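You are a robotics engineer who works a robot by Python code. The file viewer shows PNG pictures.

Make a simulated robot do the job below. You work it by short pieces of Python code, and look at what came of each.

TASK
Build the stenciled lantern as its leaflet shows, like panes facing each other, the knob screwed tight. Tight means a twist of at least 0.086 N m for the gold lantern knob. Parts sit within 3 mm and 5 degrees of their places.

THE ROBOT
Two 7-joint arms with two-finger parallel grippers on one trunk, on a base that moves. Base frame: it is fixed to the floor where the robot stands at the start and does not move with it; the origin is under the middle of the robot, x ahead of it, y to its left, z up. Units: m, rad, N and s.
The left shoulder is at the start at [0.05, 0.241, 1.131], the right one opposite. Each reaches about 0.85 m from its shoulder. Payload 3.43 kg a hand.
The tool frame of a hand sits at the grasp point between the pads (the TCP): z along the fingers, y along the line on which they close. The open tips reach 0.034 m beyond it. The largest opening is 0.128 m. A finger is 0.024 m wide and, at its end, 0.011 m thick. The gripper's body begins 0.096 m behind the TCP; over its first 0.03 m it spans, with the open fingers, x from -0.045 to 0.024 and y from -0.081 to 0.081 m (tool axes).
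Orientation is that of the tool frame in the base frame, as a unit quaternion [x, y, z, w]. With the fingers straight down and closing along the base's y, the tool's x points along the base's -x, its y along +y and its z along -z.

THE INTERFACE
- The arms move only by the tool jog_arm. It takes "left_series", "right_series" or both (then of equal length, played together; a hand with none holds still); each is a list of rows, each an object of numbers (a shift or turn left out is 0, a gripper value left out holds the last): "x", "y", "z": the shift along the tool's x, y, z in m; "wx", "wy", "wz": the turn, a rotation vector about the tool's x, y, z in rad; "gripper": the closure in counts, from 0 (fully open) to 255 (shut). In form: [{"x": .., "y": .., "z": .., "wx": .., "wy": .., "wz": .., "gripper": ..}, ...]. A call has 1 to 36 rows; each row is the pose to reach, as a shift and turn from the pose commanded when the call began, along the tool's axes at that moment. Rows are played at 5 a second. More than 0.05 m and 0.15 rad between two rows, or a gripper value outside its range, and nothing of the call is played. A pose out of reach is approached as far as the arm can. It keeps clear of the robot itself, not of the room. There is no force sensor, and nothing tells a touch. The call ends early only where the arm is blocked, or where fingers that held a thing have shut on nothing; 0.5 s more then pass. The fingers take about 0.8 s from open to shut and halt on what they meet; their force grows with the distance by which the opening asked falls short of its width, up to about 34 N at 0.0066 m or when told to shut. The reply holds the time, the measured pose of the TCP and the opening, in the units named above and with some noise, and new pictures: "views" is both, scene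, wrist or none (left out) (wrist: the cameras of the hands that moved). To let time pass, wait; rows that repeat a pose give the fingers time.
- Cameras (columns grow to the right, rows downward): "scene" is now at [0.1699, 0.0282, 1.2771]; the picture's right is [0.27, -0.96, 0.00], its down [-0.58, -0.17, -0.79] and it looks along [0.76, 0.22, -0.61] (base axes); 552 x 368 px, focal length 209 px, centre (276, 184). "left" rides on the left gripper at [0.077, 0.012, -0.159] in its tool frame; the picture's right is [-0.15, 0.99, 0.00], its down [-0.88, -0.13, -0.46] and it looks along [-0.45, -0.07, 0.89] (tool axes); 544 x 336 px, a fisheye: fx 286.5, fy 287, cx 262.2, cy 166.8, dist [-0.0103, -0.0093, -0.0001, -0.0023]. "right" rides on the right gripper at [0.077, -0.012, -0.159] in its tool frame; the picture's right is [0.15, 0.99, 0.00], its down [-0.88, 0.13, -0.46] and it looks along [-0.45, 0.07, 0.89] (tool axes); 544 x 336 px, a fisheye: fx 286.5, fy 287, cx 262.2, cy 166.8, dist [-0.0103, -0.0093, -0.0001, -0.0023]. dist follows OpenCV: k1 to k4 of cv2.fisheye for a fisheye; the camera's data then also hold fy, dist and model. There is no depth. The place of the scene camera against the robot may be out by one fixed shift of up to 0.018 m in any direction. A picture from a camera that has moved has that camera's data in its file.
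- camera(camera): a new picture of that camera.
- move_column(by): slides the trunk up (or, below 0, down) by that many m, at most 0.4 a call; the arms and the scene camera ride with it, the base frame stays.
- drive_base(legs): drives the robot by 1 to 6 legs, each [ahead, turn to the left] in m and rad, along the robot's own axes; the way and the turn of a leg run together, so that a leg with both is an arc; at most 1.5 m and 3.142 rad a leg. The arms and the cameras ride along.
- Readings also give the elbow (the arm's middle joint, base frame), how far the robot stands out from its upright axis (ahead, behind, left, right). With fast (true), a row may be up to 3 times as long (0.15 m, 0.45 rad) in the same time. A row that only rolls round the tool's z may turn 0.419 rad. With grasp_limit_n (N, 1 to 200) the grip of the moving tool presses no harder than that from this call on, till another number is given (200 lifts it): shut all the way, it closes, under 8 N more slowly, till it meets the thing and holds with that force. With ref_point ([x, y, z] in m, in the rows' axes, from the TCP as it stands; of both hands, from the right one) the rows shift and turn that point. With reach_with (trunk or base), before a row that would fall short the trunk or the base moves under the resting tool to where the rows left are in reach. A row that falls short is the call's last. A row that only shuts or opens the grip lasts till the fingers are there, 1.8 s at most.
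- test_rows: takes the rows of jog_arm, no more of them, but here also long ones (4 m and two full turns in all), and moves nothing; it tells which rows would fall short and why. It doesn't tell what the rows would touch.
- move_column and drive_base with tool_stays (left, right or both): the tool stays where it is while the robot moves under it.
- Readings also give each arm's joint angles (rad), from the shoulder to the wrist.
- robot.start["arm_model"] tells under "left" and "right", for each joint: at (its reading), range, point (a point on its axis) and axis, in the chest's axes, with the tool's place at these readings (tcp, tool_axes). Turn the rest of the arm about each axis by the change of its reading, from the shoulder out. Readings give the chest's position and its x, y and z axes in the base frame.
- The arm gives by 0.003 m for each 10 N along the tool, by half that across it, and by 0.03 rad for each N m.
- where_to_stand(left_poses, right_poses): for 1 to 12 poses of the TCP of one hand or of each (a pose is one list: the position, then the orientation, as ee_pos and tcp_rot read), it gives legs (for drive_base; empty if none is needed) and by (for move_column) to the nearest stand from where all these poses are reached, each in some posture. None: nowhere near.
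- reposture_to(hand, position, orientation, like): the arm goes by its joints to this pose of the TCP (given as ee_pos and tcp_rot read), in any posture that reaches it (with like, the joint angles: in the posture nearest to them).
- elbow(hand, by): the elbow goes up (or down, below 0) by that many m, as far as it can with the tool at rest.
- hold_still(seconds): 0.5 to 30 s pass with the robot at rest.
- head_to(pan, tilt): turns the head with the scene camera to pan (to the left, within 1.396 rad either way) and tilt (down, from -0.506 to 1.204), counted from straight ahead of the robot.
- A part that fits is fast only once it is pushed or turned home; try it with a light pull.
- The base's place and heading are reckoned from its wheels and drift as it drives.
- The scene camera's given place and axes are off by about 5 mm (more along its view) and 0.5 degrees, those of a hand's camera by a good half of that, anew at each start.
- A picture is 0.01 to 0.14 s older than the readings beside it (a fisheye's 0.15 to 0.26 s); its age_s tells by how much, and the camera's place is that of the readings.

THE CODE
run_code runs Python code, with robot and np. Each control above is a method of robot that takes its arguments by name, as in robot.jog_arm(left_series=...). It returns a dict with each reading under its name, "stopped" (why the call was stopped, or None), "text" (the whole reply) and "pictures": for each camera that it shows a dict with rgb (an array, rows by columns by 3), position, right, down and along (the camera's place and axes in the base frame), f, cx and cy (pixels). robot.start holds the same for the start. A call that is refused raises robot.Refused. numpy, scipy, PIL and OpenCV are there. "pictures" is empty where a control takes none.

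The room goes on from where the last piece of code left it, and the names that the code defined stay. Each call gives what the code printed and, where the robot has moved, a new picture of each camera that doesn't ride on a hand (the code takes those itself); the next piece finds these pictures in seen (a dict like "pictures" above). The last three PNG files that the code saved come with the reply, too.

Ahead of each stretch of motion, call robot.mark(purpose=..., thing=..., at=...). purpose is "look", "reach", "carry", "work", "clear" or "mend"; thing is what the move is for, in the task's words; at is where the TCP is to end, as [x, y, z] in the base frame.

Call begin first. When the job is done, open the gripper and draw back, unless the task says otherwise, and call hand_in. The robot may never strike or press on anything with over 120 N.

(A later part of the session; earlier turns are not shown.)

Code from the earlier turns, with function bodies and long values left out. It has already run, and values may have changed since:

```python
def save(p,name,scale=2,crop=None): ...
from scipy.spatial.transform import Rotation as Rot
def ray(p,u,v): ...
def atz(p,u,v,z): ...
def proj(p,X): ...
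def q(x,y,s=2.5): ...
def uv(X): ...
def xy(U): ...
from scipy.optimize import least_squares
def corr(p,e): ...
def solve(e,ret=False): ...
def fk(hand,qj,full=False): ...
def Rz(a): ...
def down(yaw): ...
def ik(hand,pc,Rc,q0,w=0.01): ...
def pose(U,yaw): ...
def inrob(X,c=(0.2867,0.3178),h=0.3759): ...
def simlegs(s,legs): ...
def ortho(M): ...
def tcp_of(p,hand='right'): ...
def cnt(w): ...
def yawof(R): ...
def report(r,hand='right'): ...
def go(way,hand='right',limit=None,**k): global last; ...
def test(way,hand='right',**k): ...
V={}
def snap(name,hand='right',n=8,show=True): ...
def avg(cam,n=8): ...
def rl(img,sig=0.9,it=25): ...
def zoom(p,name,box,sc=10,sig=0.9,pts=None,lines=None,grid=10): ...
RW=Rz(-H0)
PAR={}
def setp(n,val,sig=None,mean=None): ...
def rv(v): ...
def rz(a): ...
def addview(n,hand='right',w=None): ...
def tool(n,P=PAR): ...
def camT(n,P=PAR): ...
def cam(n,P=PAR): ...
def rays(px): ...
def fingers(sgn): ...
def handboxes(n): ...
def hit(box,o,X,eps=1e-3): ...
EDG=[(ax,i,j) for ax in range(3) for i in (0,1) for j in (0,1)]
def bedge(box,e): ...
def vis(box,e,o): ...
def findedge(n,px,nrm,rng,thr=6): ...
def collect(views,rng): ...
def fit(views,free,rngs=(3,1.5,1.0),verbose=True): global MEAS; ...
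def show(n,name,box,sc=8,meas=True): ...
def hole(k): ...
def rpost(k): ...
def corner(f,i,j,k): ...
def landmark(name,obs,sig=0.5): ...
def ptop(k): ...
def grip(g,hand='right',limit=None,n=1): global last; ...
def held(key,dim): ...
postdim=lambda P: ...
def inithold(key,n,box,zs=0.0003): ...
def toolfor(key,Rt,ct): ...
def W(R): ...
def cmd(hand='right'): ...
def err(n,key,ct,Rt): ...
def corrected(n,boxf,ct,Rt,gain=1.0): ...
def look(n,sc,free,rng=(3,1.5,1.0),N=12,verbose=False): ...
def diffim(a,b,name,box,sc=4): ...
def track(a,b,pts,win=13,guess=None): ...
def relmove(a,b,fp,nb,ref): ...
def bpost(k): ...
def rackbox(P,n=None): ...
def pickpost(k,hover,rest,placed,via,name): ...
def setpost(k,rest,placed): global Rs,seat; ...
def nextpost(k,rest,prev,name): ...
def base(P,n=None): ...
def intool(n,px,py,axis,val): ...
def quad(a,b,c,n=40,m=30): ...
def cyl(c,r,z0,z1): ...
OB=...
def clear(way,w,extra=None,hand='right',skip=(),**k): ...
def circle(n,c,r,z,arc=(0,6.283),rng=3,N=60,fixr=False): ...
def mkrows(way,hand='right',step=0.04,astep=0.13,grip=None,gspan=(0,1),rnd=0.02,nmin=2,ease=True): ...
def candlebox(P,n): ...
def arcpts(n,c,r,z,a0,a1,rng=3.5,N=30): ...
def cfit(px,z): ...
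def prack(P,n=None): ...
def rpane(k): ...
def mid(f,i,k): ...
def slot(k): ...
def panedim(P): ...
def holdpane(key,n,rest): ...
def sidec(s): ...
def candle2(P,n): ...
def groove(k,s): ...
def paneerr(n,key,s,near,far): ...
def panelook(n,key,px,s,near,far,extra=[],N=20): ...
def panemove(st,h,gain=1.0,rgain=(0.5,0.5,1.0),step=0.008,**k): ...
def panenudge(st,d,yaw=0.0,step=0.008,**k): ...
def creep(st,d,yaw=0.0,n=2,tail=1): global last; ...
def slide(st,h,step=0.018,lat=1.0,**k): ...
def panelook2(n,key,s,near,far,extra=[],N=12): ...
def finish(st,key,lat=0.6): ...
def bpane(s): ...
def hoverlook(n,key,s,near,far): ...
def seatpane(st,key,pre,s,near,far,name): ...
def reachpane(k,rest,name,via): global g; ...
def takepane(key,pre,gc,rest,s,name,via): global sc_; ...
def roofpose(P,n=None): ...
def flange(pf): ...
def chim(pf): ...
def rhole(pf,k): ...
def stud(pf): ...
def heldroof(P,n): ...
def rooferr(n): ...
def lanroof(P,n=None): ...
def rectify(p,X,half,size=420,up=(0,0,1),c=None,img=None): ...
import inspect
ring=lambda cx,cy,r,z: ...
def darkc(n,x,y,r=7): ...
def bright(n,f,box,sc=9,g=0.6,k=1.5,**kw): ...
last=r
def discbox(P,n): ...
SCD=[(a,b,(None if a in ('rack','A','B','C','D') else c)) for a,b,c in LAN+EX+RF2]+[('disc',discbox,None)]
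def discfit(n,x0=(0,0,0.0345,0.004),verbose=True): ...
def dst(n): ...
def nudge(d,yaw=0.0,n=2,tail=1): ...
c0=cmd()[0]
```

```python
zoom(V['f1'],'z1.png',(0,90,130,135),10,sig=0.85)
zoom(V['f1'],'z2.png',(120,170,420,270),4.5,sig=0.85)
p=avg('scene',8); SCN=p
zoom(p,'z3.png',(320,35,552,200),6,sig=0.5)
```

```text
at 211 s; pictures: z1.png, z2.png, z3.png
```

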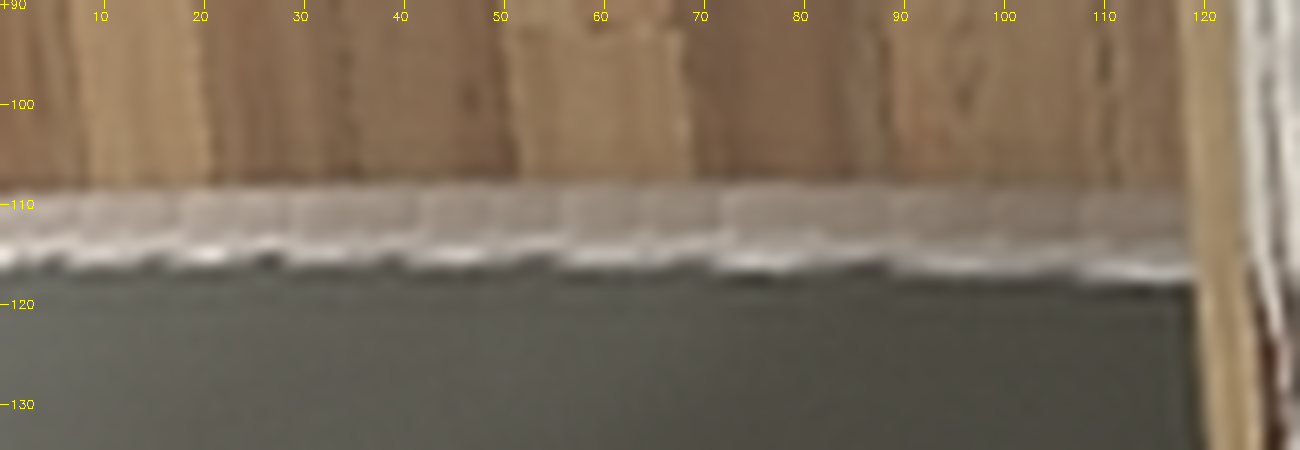

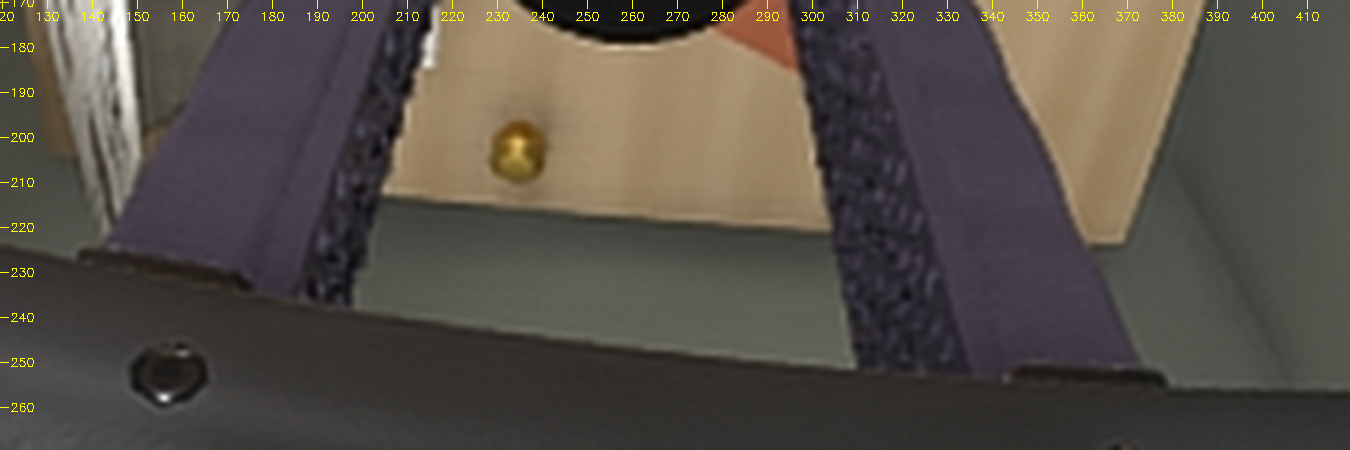

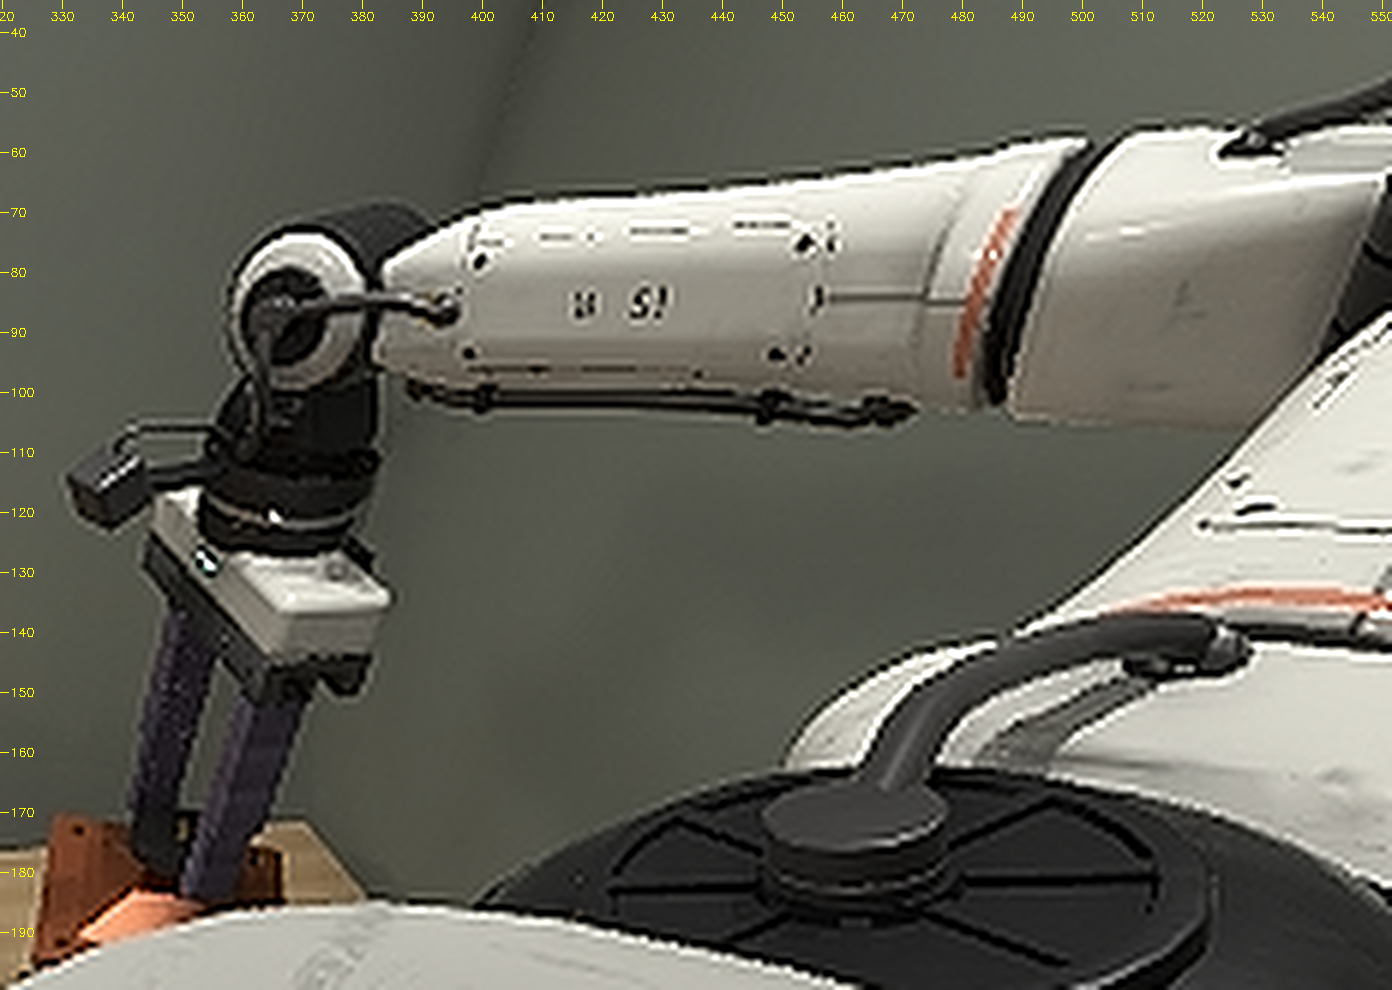

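```python
c=cam('f1')
for px in [(10,108.6),(40,107.9),(70,107.7),(100,108.0),(115,108.3)]: print('skirting foot',atz(c,*px,0))
for px in [(10,115.8),(70,115.9),(115,117.6)]: print('skirting top',atz(c,*px,0.07),atz(c,*px,0.1))
for px in [(206,213),(300,221),(369.5,223.5),(131,204)]: print('table end',atz(c,*px,0.759))
for px in [(382,209),(405,252)]:
    o,d=ray(c,*px); print('corner dir',o,d[1]/d[0])
AM=robot.start['arm_model']['right']
def fk(qq,rd=None):
    rd=rd or last; Rm=np.array(rd['chest axes']).T; t=np.array(rd['chest position']); pts=[];axs=[]
    for i in range(7):
        a=np.array(AM['axis'][i]);p=np.array(AM['point'][i]); pts.append(uv(Rm@p+t)); axs.append(RW@Rm@a)
        Ri=rv(a/np.linalg.norm(a)*(qq[i]-AM['at'][i])); t=t+Rm@(p-Ri@p); Rm=Rm@Ri
    return np.array(pts),np.array(axs),uv(Rm@np.array(AM['tcp'])+t),RW@Rm@np.array(AM['tool_axes']).T
P_,A_,t_,R_=fk(last['right_joint angles']); print(P_,A_[5],t_)
print({k:(type(v),getattr(v,'shape',v)) for k,v in SCN.items()})
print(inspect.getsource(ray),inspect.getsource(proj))
L=OB['leaf']; print(L.shape,L.min(0),L.max(0),L[L[:,1]<-0.39][::6])
```

```text
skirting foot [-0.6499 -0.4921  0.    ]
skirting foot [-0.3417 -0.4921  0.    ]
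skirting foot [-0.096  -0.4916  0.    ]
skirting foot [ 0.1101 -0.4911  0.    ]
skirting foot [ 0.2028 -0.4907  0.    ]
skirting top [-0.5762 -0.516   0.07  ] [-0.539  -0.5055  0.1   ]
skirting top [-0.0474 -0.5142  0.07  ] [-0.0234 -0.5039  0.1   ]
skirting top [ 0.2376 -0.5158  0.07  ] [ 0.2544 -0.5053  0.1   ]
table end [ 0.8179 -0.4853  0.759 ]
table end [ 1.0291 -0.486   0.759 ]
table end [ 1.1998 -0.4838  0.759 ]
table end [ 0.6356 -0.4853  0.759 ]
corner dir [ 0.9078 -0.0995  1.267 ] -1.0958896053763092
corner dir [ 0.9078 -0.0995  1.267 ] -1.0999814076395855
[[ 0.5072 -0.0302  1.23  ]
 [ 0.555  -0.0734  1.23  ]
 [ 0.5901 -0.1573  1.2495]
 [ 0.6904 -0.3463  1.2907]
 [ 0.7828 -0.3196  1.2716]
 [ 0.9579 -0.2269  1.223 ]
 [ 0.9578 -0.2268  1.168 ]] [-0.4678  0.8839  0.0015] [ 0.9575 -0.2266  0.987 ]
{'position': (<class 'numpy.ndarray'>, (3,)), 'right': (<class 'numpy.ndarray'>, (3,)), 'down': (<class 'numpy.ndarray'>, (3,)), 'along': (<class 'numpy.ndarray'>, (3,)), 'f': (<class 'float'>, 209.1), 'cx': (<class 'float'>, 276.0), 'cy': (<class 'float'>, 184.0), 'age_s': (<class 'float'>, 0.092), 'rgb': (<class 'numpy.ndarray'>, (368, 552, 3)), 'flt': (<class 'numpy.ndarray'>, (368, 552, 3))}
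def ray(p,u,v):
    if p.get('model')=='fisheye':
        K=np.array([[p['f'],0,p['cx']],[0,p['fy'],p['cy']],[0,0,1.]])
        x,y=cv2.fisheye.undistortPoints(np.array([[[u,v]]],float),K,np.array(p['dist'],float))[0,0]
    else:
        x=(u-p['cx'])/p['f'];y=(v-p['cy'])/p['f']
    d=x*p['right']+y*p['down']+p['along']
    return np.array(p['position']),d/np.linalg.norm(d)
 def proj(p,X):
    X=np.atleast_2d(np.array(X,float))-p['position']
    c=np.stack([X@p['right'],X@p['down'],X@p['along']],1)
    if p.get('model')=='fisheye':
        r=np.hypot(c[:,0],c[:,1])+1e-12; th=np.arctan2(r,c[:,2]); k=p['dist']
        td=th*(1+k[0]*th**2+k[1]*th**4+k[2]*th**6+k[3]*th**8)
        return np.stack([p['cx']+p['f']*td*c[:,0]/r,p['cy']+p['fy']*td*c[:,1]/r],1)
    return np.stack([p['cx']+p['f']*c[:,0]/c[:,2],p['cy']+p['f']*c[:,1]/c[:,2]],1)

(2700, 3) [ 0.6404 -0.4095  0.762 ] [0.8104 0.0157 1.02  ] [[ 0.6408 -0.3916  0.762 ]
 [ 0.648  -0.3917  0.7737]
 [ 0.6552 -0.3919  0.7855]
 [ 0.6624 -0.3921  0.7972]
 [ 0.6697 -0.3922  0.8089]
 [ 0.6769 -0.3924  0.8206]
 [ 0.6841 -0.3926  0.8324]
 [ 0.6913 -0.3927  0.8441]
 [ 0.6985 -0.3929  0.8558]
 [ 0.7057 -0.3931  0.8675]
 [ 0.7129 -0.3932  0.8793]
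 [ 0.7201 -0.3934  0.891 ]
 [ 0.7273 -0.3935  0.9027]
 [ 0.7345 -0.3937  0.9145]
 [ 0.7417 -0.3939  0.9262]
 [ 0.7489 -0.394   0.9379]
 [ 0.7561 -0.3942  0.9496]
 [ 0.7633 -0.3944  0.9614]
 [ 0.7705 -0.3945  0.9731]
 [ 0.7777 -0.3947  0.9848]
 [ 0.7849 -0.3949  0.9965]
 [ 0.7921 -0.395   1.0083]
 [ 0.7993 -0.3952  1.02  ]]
at 211 s; pictures: none, as the robot has not moved
```

```python
def tcam(p):
    o=dict(p); o['position']=uv(p['position'])
    for k in ('right','down','along'): o[k]=RW@p[k]
    return o
cs=tcam(SCN)
def circ3(c,a,r,N=32):
    a=a/np.linalg.norm(a); e1=np.cross(a,[.3,.2,.9]); e1/=np.linalg.norm(e1); e2=np.cross(a,e1); t=np.linspace(0,2*np.pi,N); return c+r*(np.cos(t)[:,None]*e1+np.sin(t)[:,None]*e2)
def boxl(R,t,lo,hi): return [np.array(bedge((R,t,np.array(lo),np.array(hi)),e)) for e in EDG]
Ls=[proj(cs,circ3(P_[5]+s*0.04*A_[5],A_[5],0.032)) for s in (1,-1)]
Ls+=[proj(cs,circ3(t_+[0,0,z],np.array([0,0,1.]),0.035)) for z in (0.15,0.181)]
Ls+=[proj(cs,circ3(P_[5]-d*A_[4],A_[4],0.035)) for d in (0.06,0.2)]
Ls+=[proj(cs,l) for l in boxl(R_,t_,[-.045,-.067,-.126],[.024,.067,-.096])]
zoom(SCN,'z3.png',(320,55,440,195),9,sig=0.5,lines=Ls,pts=proj(cs,[P_[5],t_,P_[3]]))
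print(robot.start['pictures'].keys())
save(robot.start['pictures']['scene'],'z1.png',2.5)
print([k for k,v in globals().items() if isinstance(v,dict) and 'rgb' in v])
```

```text
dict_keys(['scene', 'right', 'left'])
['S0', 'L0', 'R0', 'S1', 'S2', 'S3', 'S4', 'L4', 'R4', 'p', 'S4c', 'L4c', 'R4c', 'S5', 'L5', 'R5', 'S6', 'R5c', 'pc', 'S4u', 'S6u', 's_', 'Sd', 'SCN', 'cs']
at 211 s; pictures: z3.png, z1.png
```

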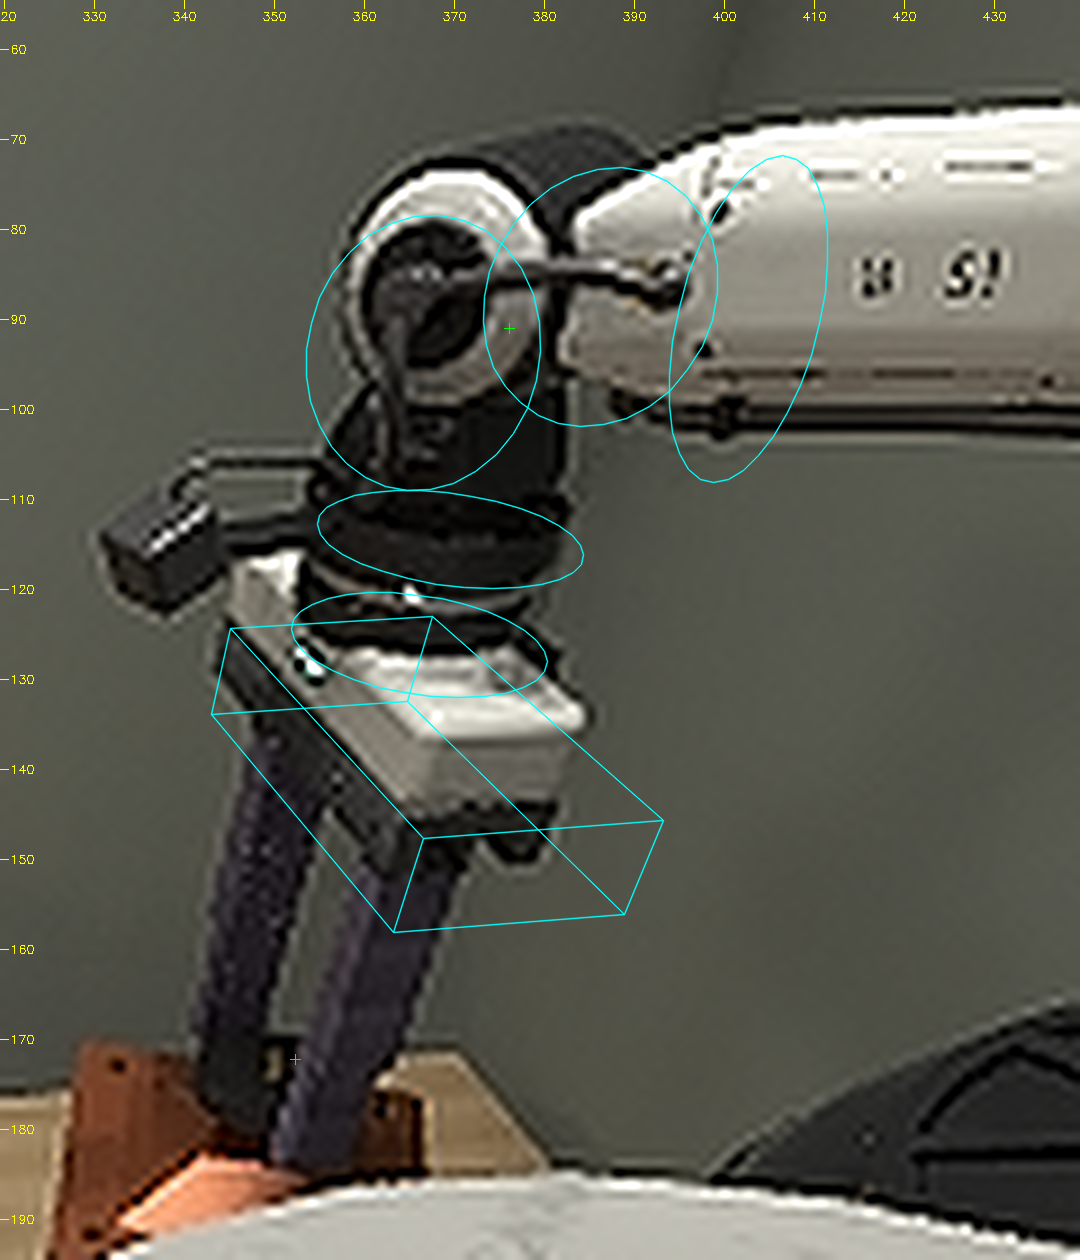

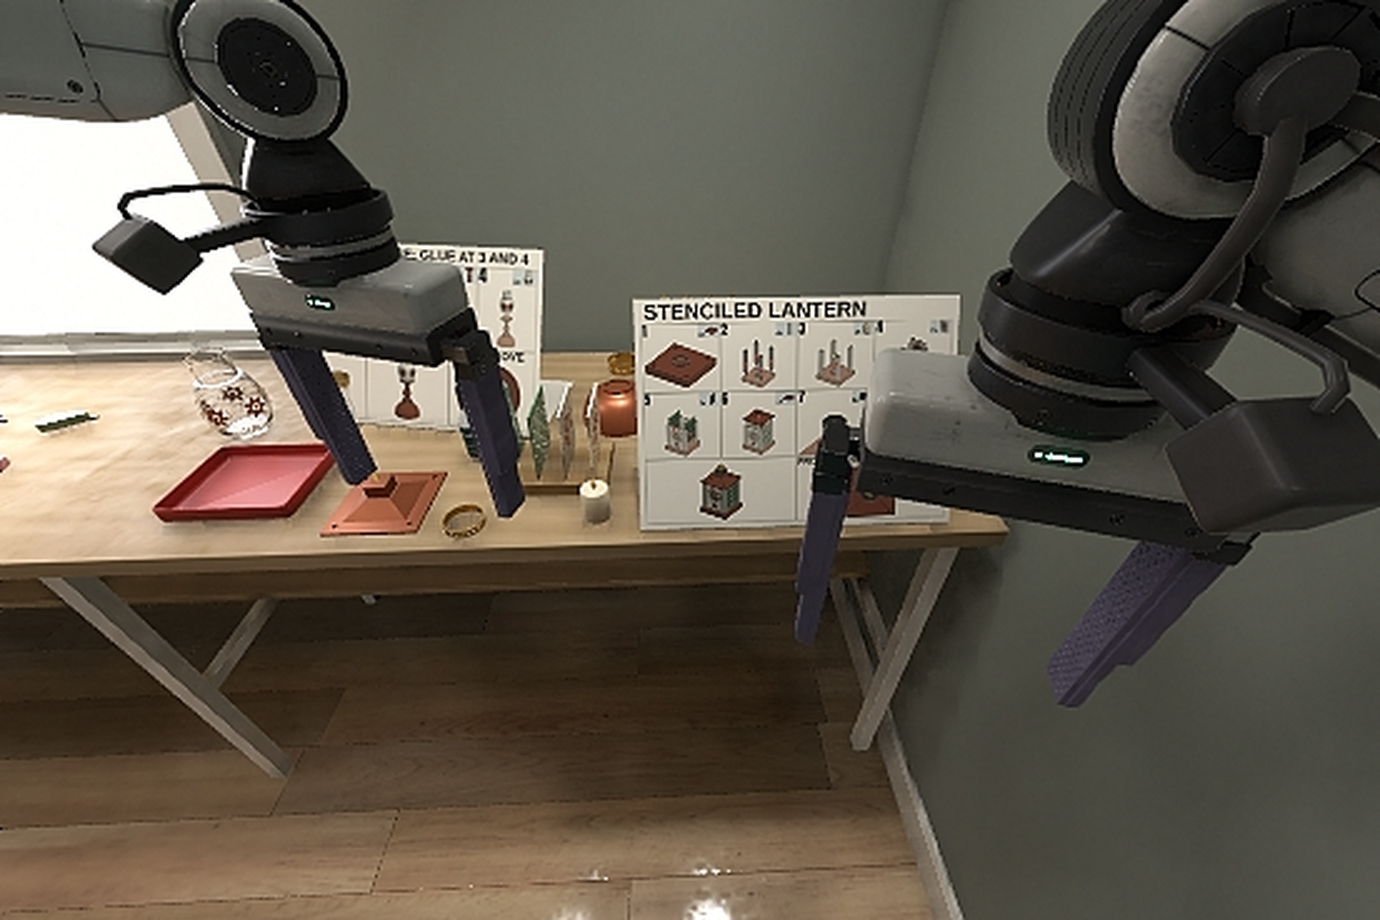

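```python
KN=np.array([0.8815,-0.4428])
def ik(t,yaw,ez,q0=None):
    q0=np.array(q0 if q0 is not None else last['right_joint angles']); Rt=RW@down(yaw); rg=np.array(AM['range'])
    def f(x):
        P,A,tt,R=fk(x); return np.r_[(tt-t)*1000,Rot.from_matrix(R@Rt.T).as_rotvec()*300,(P[3][2]-ez)*100]
    s=least_squares(f,q0,bounds=(rg[:,0],rg[:,1])); return s.x,np.abs(s.fun).max()
def armclear(qq):
    P,A,tt,R=fk(qq); L=OB['leaf']; a,b=P[4]-0.05*A[4],P[5]; s=np.clip((L-a)@(b-a)/((b-a)@(b-a)),0,1); d=np.linalg.norm(L-(a+s[:,None]*(b-a)),axis=1); i=d.argmin()
    return 'elbow',P[3].round(3),'forearm axis-leaf',d[i].round(3),'at',((1-s[i])*np.linalg.norm(b-a)).round(3)
for z in (0.7965,0.87):
  for ez in (1.14,1.17,1.2,1.22,1.24,1.26):
    x,e=ik(np.r_[KN,z],-1.571,ez); print(z,x.round(2),round(e,2),*armclear(x))
R,cc=lanroof(PAR); g=np.linspace(-.064,.064,17)
OB['roof']=np.array([cc+R@np.array([x,y,0.006]) for x in g for y in g]+list(ring(cc[0],cc[1],0.026,0.958))+[[cc[0],cc[1],0.968]])
OB['wall']=np.array([[u,-0.505,z] for u in np.arange(0.7,1.05,0.01) for z in np.arange(0.76,1.3,0.01)])
c0=cmd()[0]
wayK=[((c0[0],c0[1],1.02),-1.6,0.02),((0.94,-0.31,1.02),-1.59),((0.91,-0.425,0.94),-1.571),((0.897,-0.436,0.87),-1.571,0.025)]
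test(wayK); clear(wayK,0.062)
```

```text
0.7965 [ 1.98  2.32 -2.16  1.17 -1.73  1.21 -1.78] 0.0 elbow [ 0.612 -0.365  1.14 ] forearm axis-leaf 0.045 at 0.078
0.7965 [ 1.84  2.26 -2.23  1.17 -1.55  1.09 -1.77] 0.0 elbow [ 0.624 -0.37   1.17 ] forearm axis-leaf 0.054 at 0.072
0.7965 [ 1.67  2.17 -2.29  1.17 -1.35  0.96 -1.79] 0.0 elbow [ 0.643 -0.37   1.2  ] forearm axis-leaf 0.062 at 0.065
0.7965 [ 1.54  2.11 -2.33  1.17 -1.18  0.87 -1.83] 0.0 elbow [ 0.659 -0.366  1.22 ] forearm axis-leaf 0.067 at 0.059
0.7965 [ 1.38  2.03 -2.36  1.17 -0.96  0.77 -1.9 ] 0.0 elbow [ 0.682 -0.357  1.24 ] forearm axis-leaf 0.073 at 0.053
0.7965 [ 1.1   1.92 -2.34  1.17 -0.59  0.66 -2.08] 0.0 elbow [ 0.715 -0.338  1.26 ] forearm axis-leaf 0.078 at 0.044
0.87 [ 1.98  2.39 -1.88  1.31 -1.85  1.48 -1.76] 0.0 elbow [ 0.592 -0.368  1.14 ] forearm axis-leaf 0.096 at 0.079
0.87 [ 1.83  2.36 -1.92  1.31 -1.71  1.36 -1.73] 0.0 elbow [ 0.596 -0.375  1.17 ] forearm axis-leaf 0.104 at 0.067
0.87 [ 1.68  2.32 -1.96  1.31 -1.57  1.25 -1.73] 0.0 elbow [ 0.603 -0.379  1.2  ] forearm axis-leaf 0.111 at 0.055
0.87 [ 1.58  2.29 -1.99  1.31 -1.47  1.17 -1.73] 0.0 elbow [ 0.611 -0.379  1.22 ] forearm axis-leaf 0.115 at 0.047
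0.87 [ 1.47  2.25 -2.01  1.31 -1.36  1.09 -1.75] 0.0 elbow [ 0.621 -0.377  1.24 ] forearm axis-leaf 0.118 at 0.038
0.87 [ 1.35  2.22 -2.02  1.31 -1.23  1.01 -1.77] 0.0 elbow [ 0.633 -0.373  1.26 ] forearm axis-leaf 0.12 at 0.028
13 every row is in reach
clearance {'posts': (0.041, [0.958, -0.226, 0.992]), 'CB': (0.053, [0.958, -0.226, 0.992]), 'AD': (0.053, [0.958, -0.226, 0.992]), 'DB': (0.049, [0.958, -0.226, 0.992]), 'AC': (0.049, [0.958, -0.226, 0.992]), 'roof': (0.005, [0.958, -0.226, 0.992]), 'leaf': (0.031, [0.897, -0.436, 0.871]), 'wall': (0.024, [0.897, -0.436, 0.87])}
at 211 s; pictures: scene
```

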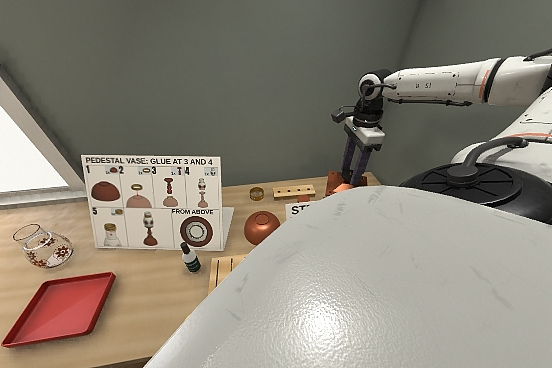

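```python
robot.mark(purpose='reach',thing='gold lantern knob',at=list(map(float,xy(np.r_[KN,0.7965]))))
go(wayK,grip=cnt(0.046),gspan=(0.4,0.8))
snap('n1',n=12); addview('n1'); print(tool('n1')); print(*armclear(last['right_joint angles']))
```

```text
t 214.0 stop None tcp [ 0.897  -0.4375  0.8696] ypr [-1.5736  0.     -0.    ] w 0.0466 
   elbow [ 0.638  -0.3703  1.2444] q [1.433, 2.194, -2.016, 1.271, -1.306, 1.07, -1.74] chest [0.3425 0.0511 1.2303]
n1 cam-tcp [ 0.898  -0.437   0.8678] [-1.5746 -0.0008 -0.0015] cmd [ 0.897 -0.436  0.87 ] [-1.571  0.    -0.   ]
(array([[ 0.0038,  1.    ,  0.0008],
       [ 1.    , -0.0038, -0.0015],
       [-0.0015,  0.0008, -1.    ]]), array([ 0.8975, -0.4372,  0.8687]))
elbow [ 0.639 -0.372  1.245] forearm axis-leaf 0.124 at 0.048
at 214 s; pictures: scene, n1.png
```

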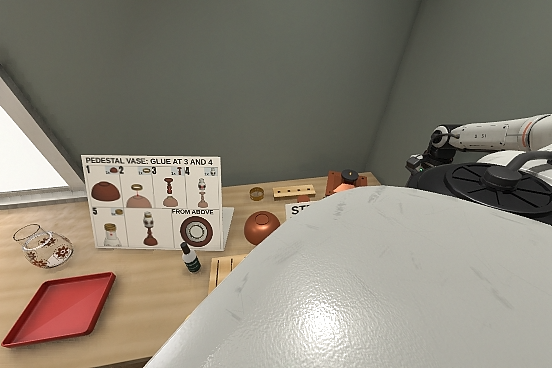

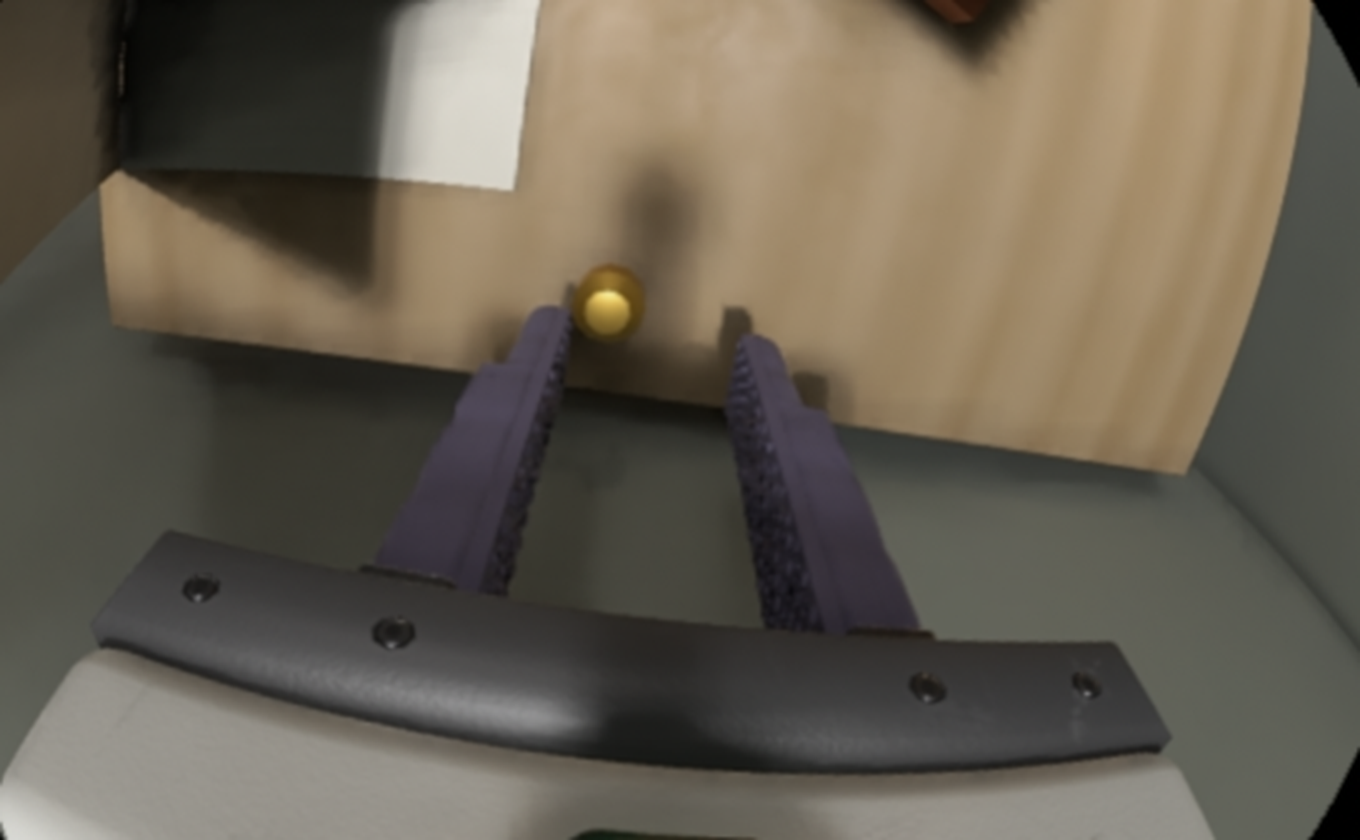

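```python
c=cam('n1')
print(circle('n1',KN,0.013,0.759,arc=(0.5,2.64),N=24,rng=3), circle('n1',KN,0.013,0.773,arc=(3.6,5.8),N=24,rng=3))
print(atz(c,*q(607,312),0.781), circle('n1',atz(c,*q(607,312),0.781),0.008,0.781,N=30,rng=2))
print(atz(c,*q(1187,474),0.759),atz(c,*q(113,324),0.759),atz(c,*q(514,190),0.762))
o,d=ray(c,*q(1290,560)); o2,d2=ray(cam('f1'),405,252); s=np.linalg.solve(np.c_[d[:2],-d2[:2]],(o2-o)[:2]); print('corner',o+d*s[0])
zoom(V['n1'],'n1.png',(218,95,268,145),20,sig=0.85)
```

```text
(array([ 0.8821, -0.4455]), np.float64(0.0135), 24, 0.00022) (array([ 0.8819, -0.4472]), np.float64(0.008), 24, 7e-05)
[ 0.882  -0.4438  0.781 ] (array([ 0.8821, -0.4441]), np.float64(0.008), 30, 8e-05)
[ 1.2001 -0.4844  0.759 ] [ 0.6357 -0.4834  0.759 ] [ 0.8411 -0.4073  0.762 ]
corner [ 1.2754 -0.5039  0.8096]
at 214 s; pictures: n1.png
```

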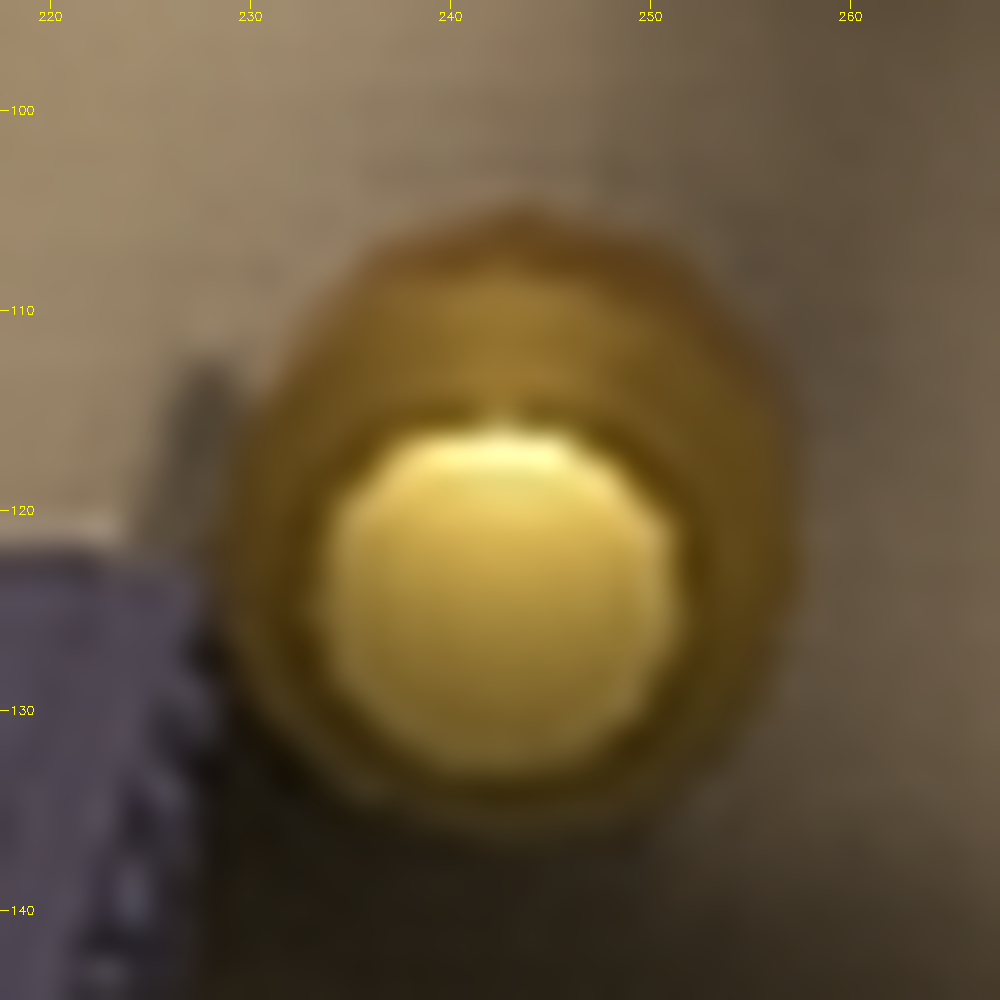

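```python
KN=np.array([0.8821,-0.4448])
way=[((0.8835,-0.4435,0.835),-1.571),((0.8815,-0.4440,0.82),-1.571,0.015),((0.8815,-0.4440,0.8015),-1.571,0.012)]
test(way); clear(way,0.046)
go(way,step=0.022,rnd=0.008)
snap('n2',n=12,show=False); addview('n2'); print(tool('n2')); print(*armclear(last['right_joint angles']))
def ktop(n,c0,z=0.779): return circle(n,c0,0.008,z,N=30,rng=2)
for z in (0.777,0.779,0.781): print(z,ktop('n1',KN,z),ktop('n2',KN,z))
zoom(V['n2'],'n2.png',(205,105,315,185),11,sig=0.85)
```

```text
6 every row is in reach
clearance {'leaf': (0.029, [0.895, -0.437, 0.864]), 'wall': (0.016, [0.882, -0.444, 0.802])}
t 215.6 stop None tcp [ 0.8819 -0.4459  0.801 ] ypr [-1.5736  0.     -0.    ] w 0.0466 
   elbow [ 0.6498 -0.3683  1.2086] q [1.6, 2.149, -2.297, 1.169, -1.272, 0.927, -1.805] chest [0.3425 0.0509 1.2303]
n2 cam-tcp [ 0.8801 -0.4444  0.8011] [-1.5744  0.0004 -0.0013] cmd [ 0.8815 -0.444   0.8015] [-1.571  0.    -0.   ]
(array([[ 0.0036,  1.    , -0.0004],
       [ 1.    , -0.0036, -0.0013],
       [-0.0013, -0.0004, -1.    ]]), array([ 0.881 , -0.4451,  0.801 ]))
elbow [ 0.649 -0.369  1.212] forearm axis-leaf 0.068 at 0.06
0.777 (array([ 0.882 , -0.4455]), np.float64(0.0082), 30, 8e-05) (array([ 0.8816, -0.4469]), np.float64(0.0082), 28, 9e-05)
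0.779 (array([ 0.8821, -0.4447]), np.float64(0.0081), 30, 8e-05) (array([ 0.8815, -0.446 ]), np.float64(0.0082), 28, 8e-05)
0.781 (array([ 0.8821, -0.4441]), np.float64(0.0081), 30, 9e-05) (array([ 0.8814, -0.4451]), np.float64(0.0081), 28, 8e-05)
at 216 s; pictures: scene, n2.png
```

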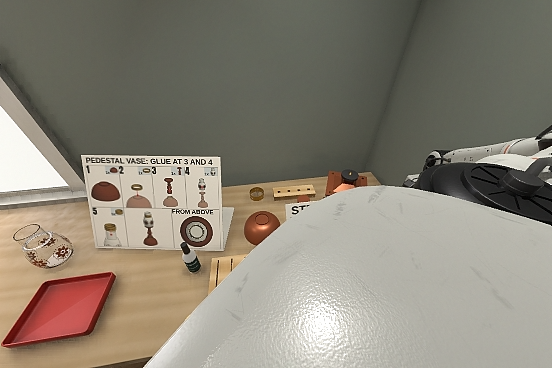

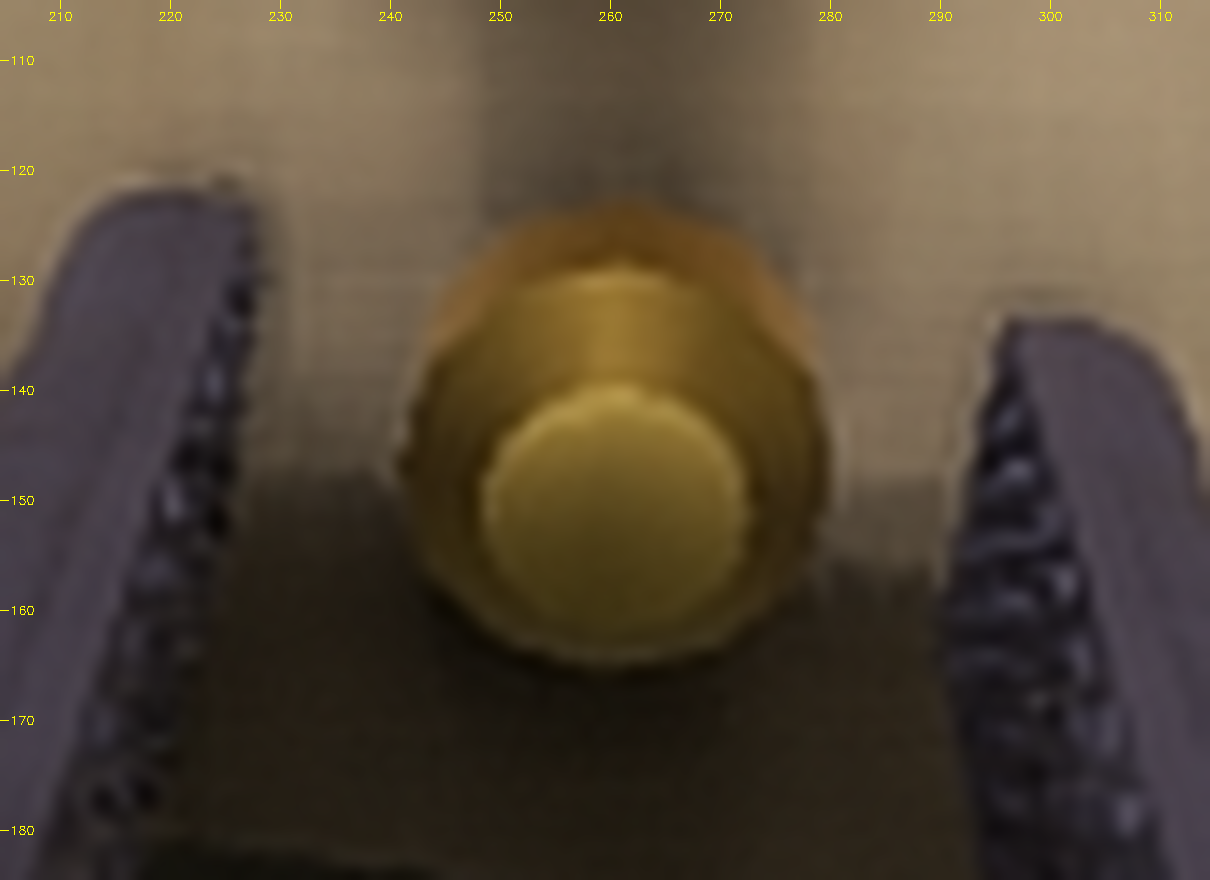

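```python
def knobfit(n,x0,sig,rngs=(2,1.2,0.8),showf=None,arcs=None):
    # x: centre x,y (tool), z of bottom (tool), h1,h2,r,rt
    x=np.array(x0,float); mu=x.copy(); c=cam(n); R,t=tool(n)
    arcs=arcs or [((-1.0,1.0),0),((-1.2,1.2),1),((1.7,4.6),1),((0,6.2),2)]
    def zr(x,w): return [(x[2],x[5]),(x[2]-x[3],x[5]),(x[2]-x[4],x[6])][w]
    for rng in rngs:
        obs=[]
        for arc,w in arcs:
            z,r=zr(x,w); a=np.linspace(*arc,24); D=np.c_[np.cos(a),np.sin(a),0*a]; X=t+(np.r_[x[:2],z]+r*D)@R.T; px=proj(c,X)
            tg=proj(c,X+1e-4*np.c_[-D[:,1],D[:,0],0*a]@R.T)-px; tg/=np.linalg.norm(tg,axis=1)[:,None]; nr=np.c_[-tg[:,1],tg[:,0]]
            m,k=findedge(n,px,nr,rng,thr=4); obs.append((w,m[k]))
        o=R.T@(c['position']-t); dd=[(w,np.array([R.T@ray(c,*p_)[1] for p_ in m])) for w,m in obs if len(m)]
        def f(x):
            out=[]
            for w,d in dd:
                z,r=zr(x,w); Y=o+d*((z-o[2])/d[:,2])[:,None]; e=(np.linalg.norm(Y[:,:2]-x[:2],axis=1)-r)/0.0002; out.append(np.sign(e)*np.sqrt(np.log1p(e*e))*0.5)
            return np.r_[np.concatenate(out),(x-mu)/sig]
        s=least_squares(f,x,x_scale=.001); x=s.x
    print(n,'knob in tool mm',(x*1000).round(2))
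    if showf:
        a=np.linspace(0,6.283,40); D=np.c_[np.cos(a),np.sin(a),0*a]
        Ls=[proj(c,t+(np.r_[x[:2],zr(x,w)[0]]+zr(x,w)[1]*D)@R.T) for w in range(3)]
        Ls+=[(np.array([p_-[.12,0],p_+[.12,0]]),(255,0,0)) for w,m in obs for p_ in m]
        bright(n,showf,(228,115,292,178),16,g=0.7,k=1.3,sig=0.85,lines=Ls)
    return x
xk=knobfit('n2',[-0.0005,0.0005,0.042,0.013,0.021,0.013,0.008],np.array([.01,.01,.0003,.01,.01,.001,.001]),showf='n2.png')
```

```text
n2 knob in tool mm [-1.36  0.59 41.99 12.87 18.64 13.7   8.25]
at 216 s; pictures: n2.png
```

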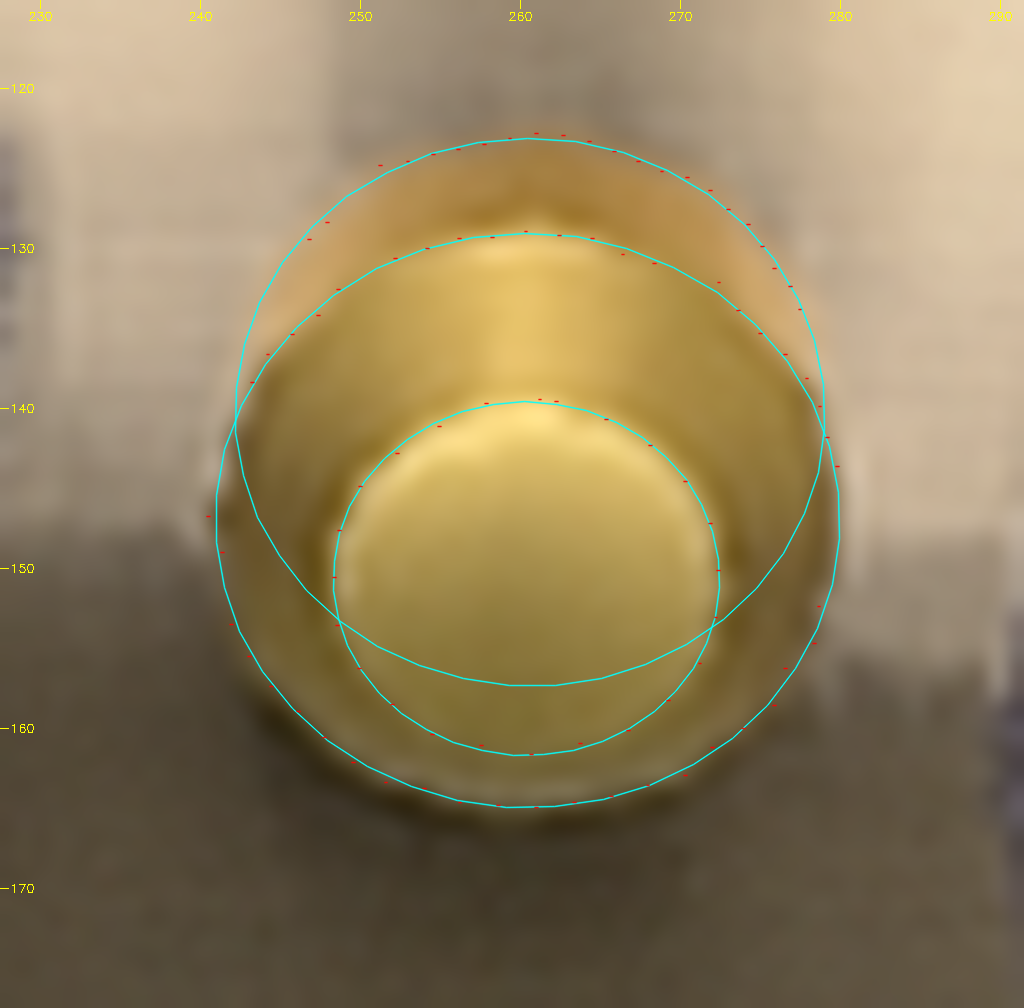

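```python
nudge((0.5,-1.2,-5.0))
snap('n3',n=12,show=False); addview('n3'); print(tool('n3'))
KS=np.array([.01,.01,.0005,.0003,.0003,.0001,.0001])
xk3=knobfit('n3',np.r_[0,0,tool('n3')[1][2]-0.759,xk[3:]],KS,showf='n3.png')
```

```text
t 216.4 stop None tcp [ 0.8835 -0.4453  0.7963] ypr [-1.5736  0.0016 -0.0012] w 0.0466 
   elbow [ 0.6509 -0.3688  1.2096] q [1.618, 2.142, -2.32, 1.154, -1.269, 0.922, -1.81] chest [0.3425 0.051  1.2303]
n3 cam-tcp [ 0.8823 -0.4451  0.7957] [-1.5735  0.0013 -0.0007] cmd [ 0.882  -0.4452  0.7965] [-1.571  0.    -0.   ]
(array([[ 0.0027,  1.    , -0.0013],
       [ 1.    , -0.0027, -0.0007],
       [-0.0007, -0.0013, -1.    ]]), array([ 0.8829, -0.4452,  0.796 ]))
n3 knob in tool mm [-1.65 -0.15 36.87 12.87 18.68 13.77  8.24]
at 216 s; pictures: scene, n3.png
```

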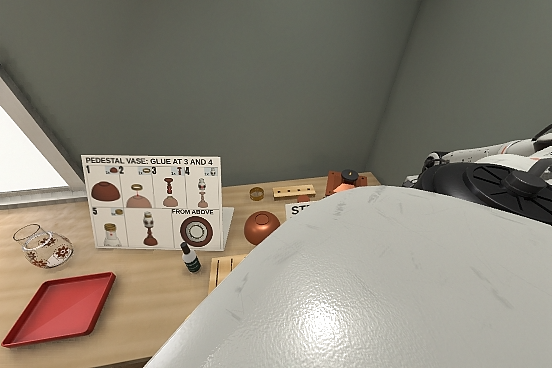

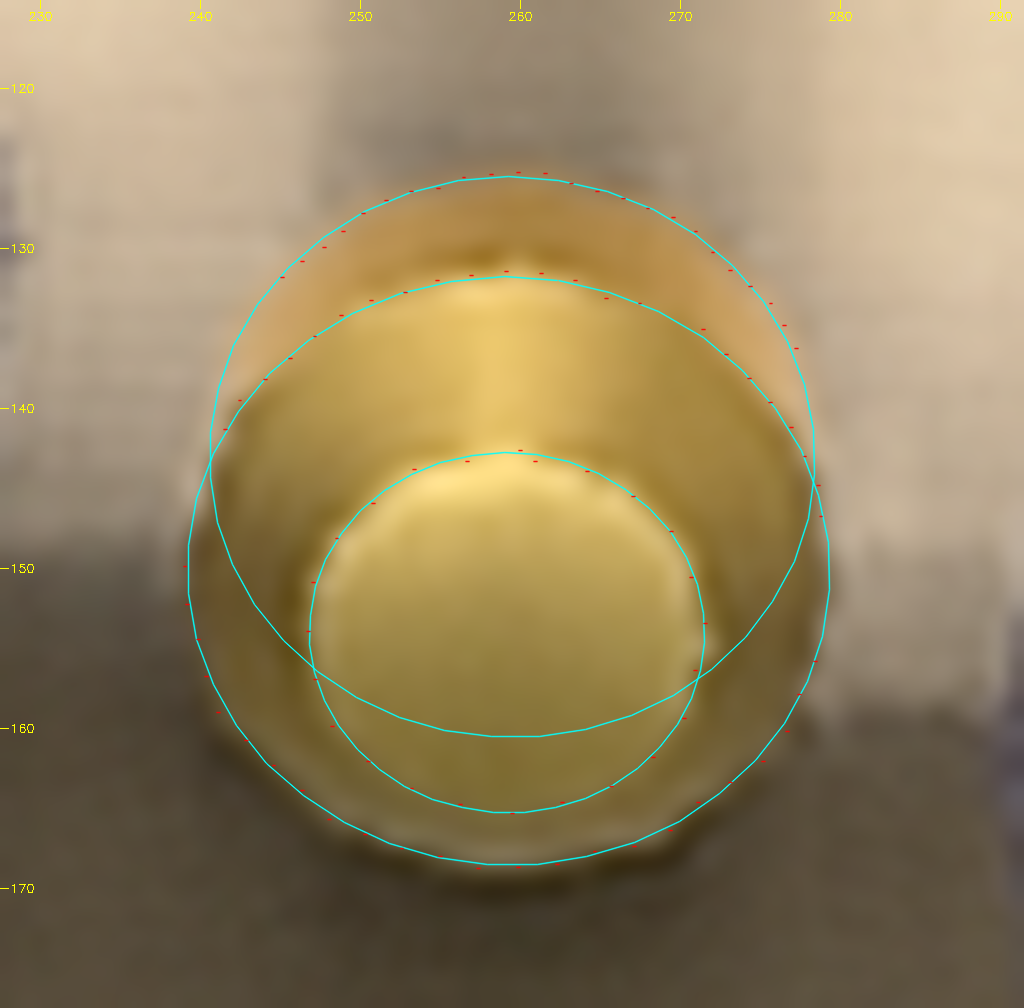

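```python
c0=cmd()[0]
go([(c0+[0,-0.0015,0],-1.571)],grip=cnt(0.036))
snap('n4',n=12,show=False); addview('n4'); print(tool('n4'))
xk4=knobfit('n4',np.r_[0,0,0.037,xk[3:]],KS,showf='n4.png')
```

```text
t 217.4 stop None tcp [ 0.8828 -0.4471  0.7966] ypr [-1.5736  0.0005 -0.0028] w 0.036 
   elbow [ 0.6508 -0.3682  1.2038] q [1.644, 2.15, -2.316, 1.143, -1.292, 0.937, -1.813] chest [0.3425 0.0509 1.2303]
n4 cam-tcp [ 0.8822 -0.4468  0.7963] [-1.5736 -0.001  -0.0023] cmd [ 0.882  -0.4467  0.7965] [-1.571  0.    -0.   ]
(array([[ 0.0028,  1.    ,  0.001 ],
       [ 1.    , -0.0028, -0.0023],
       [-0.0023,  0.001 , -1.    ]]), array([ 0.8825, -0.4469,  0.7964]))
n4 knob in tool mm [ 0.41 -0.89 36.88 12.85 18.71 13.76  8.25]
at 217 s; pictures: scene, n4.png
```

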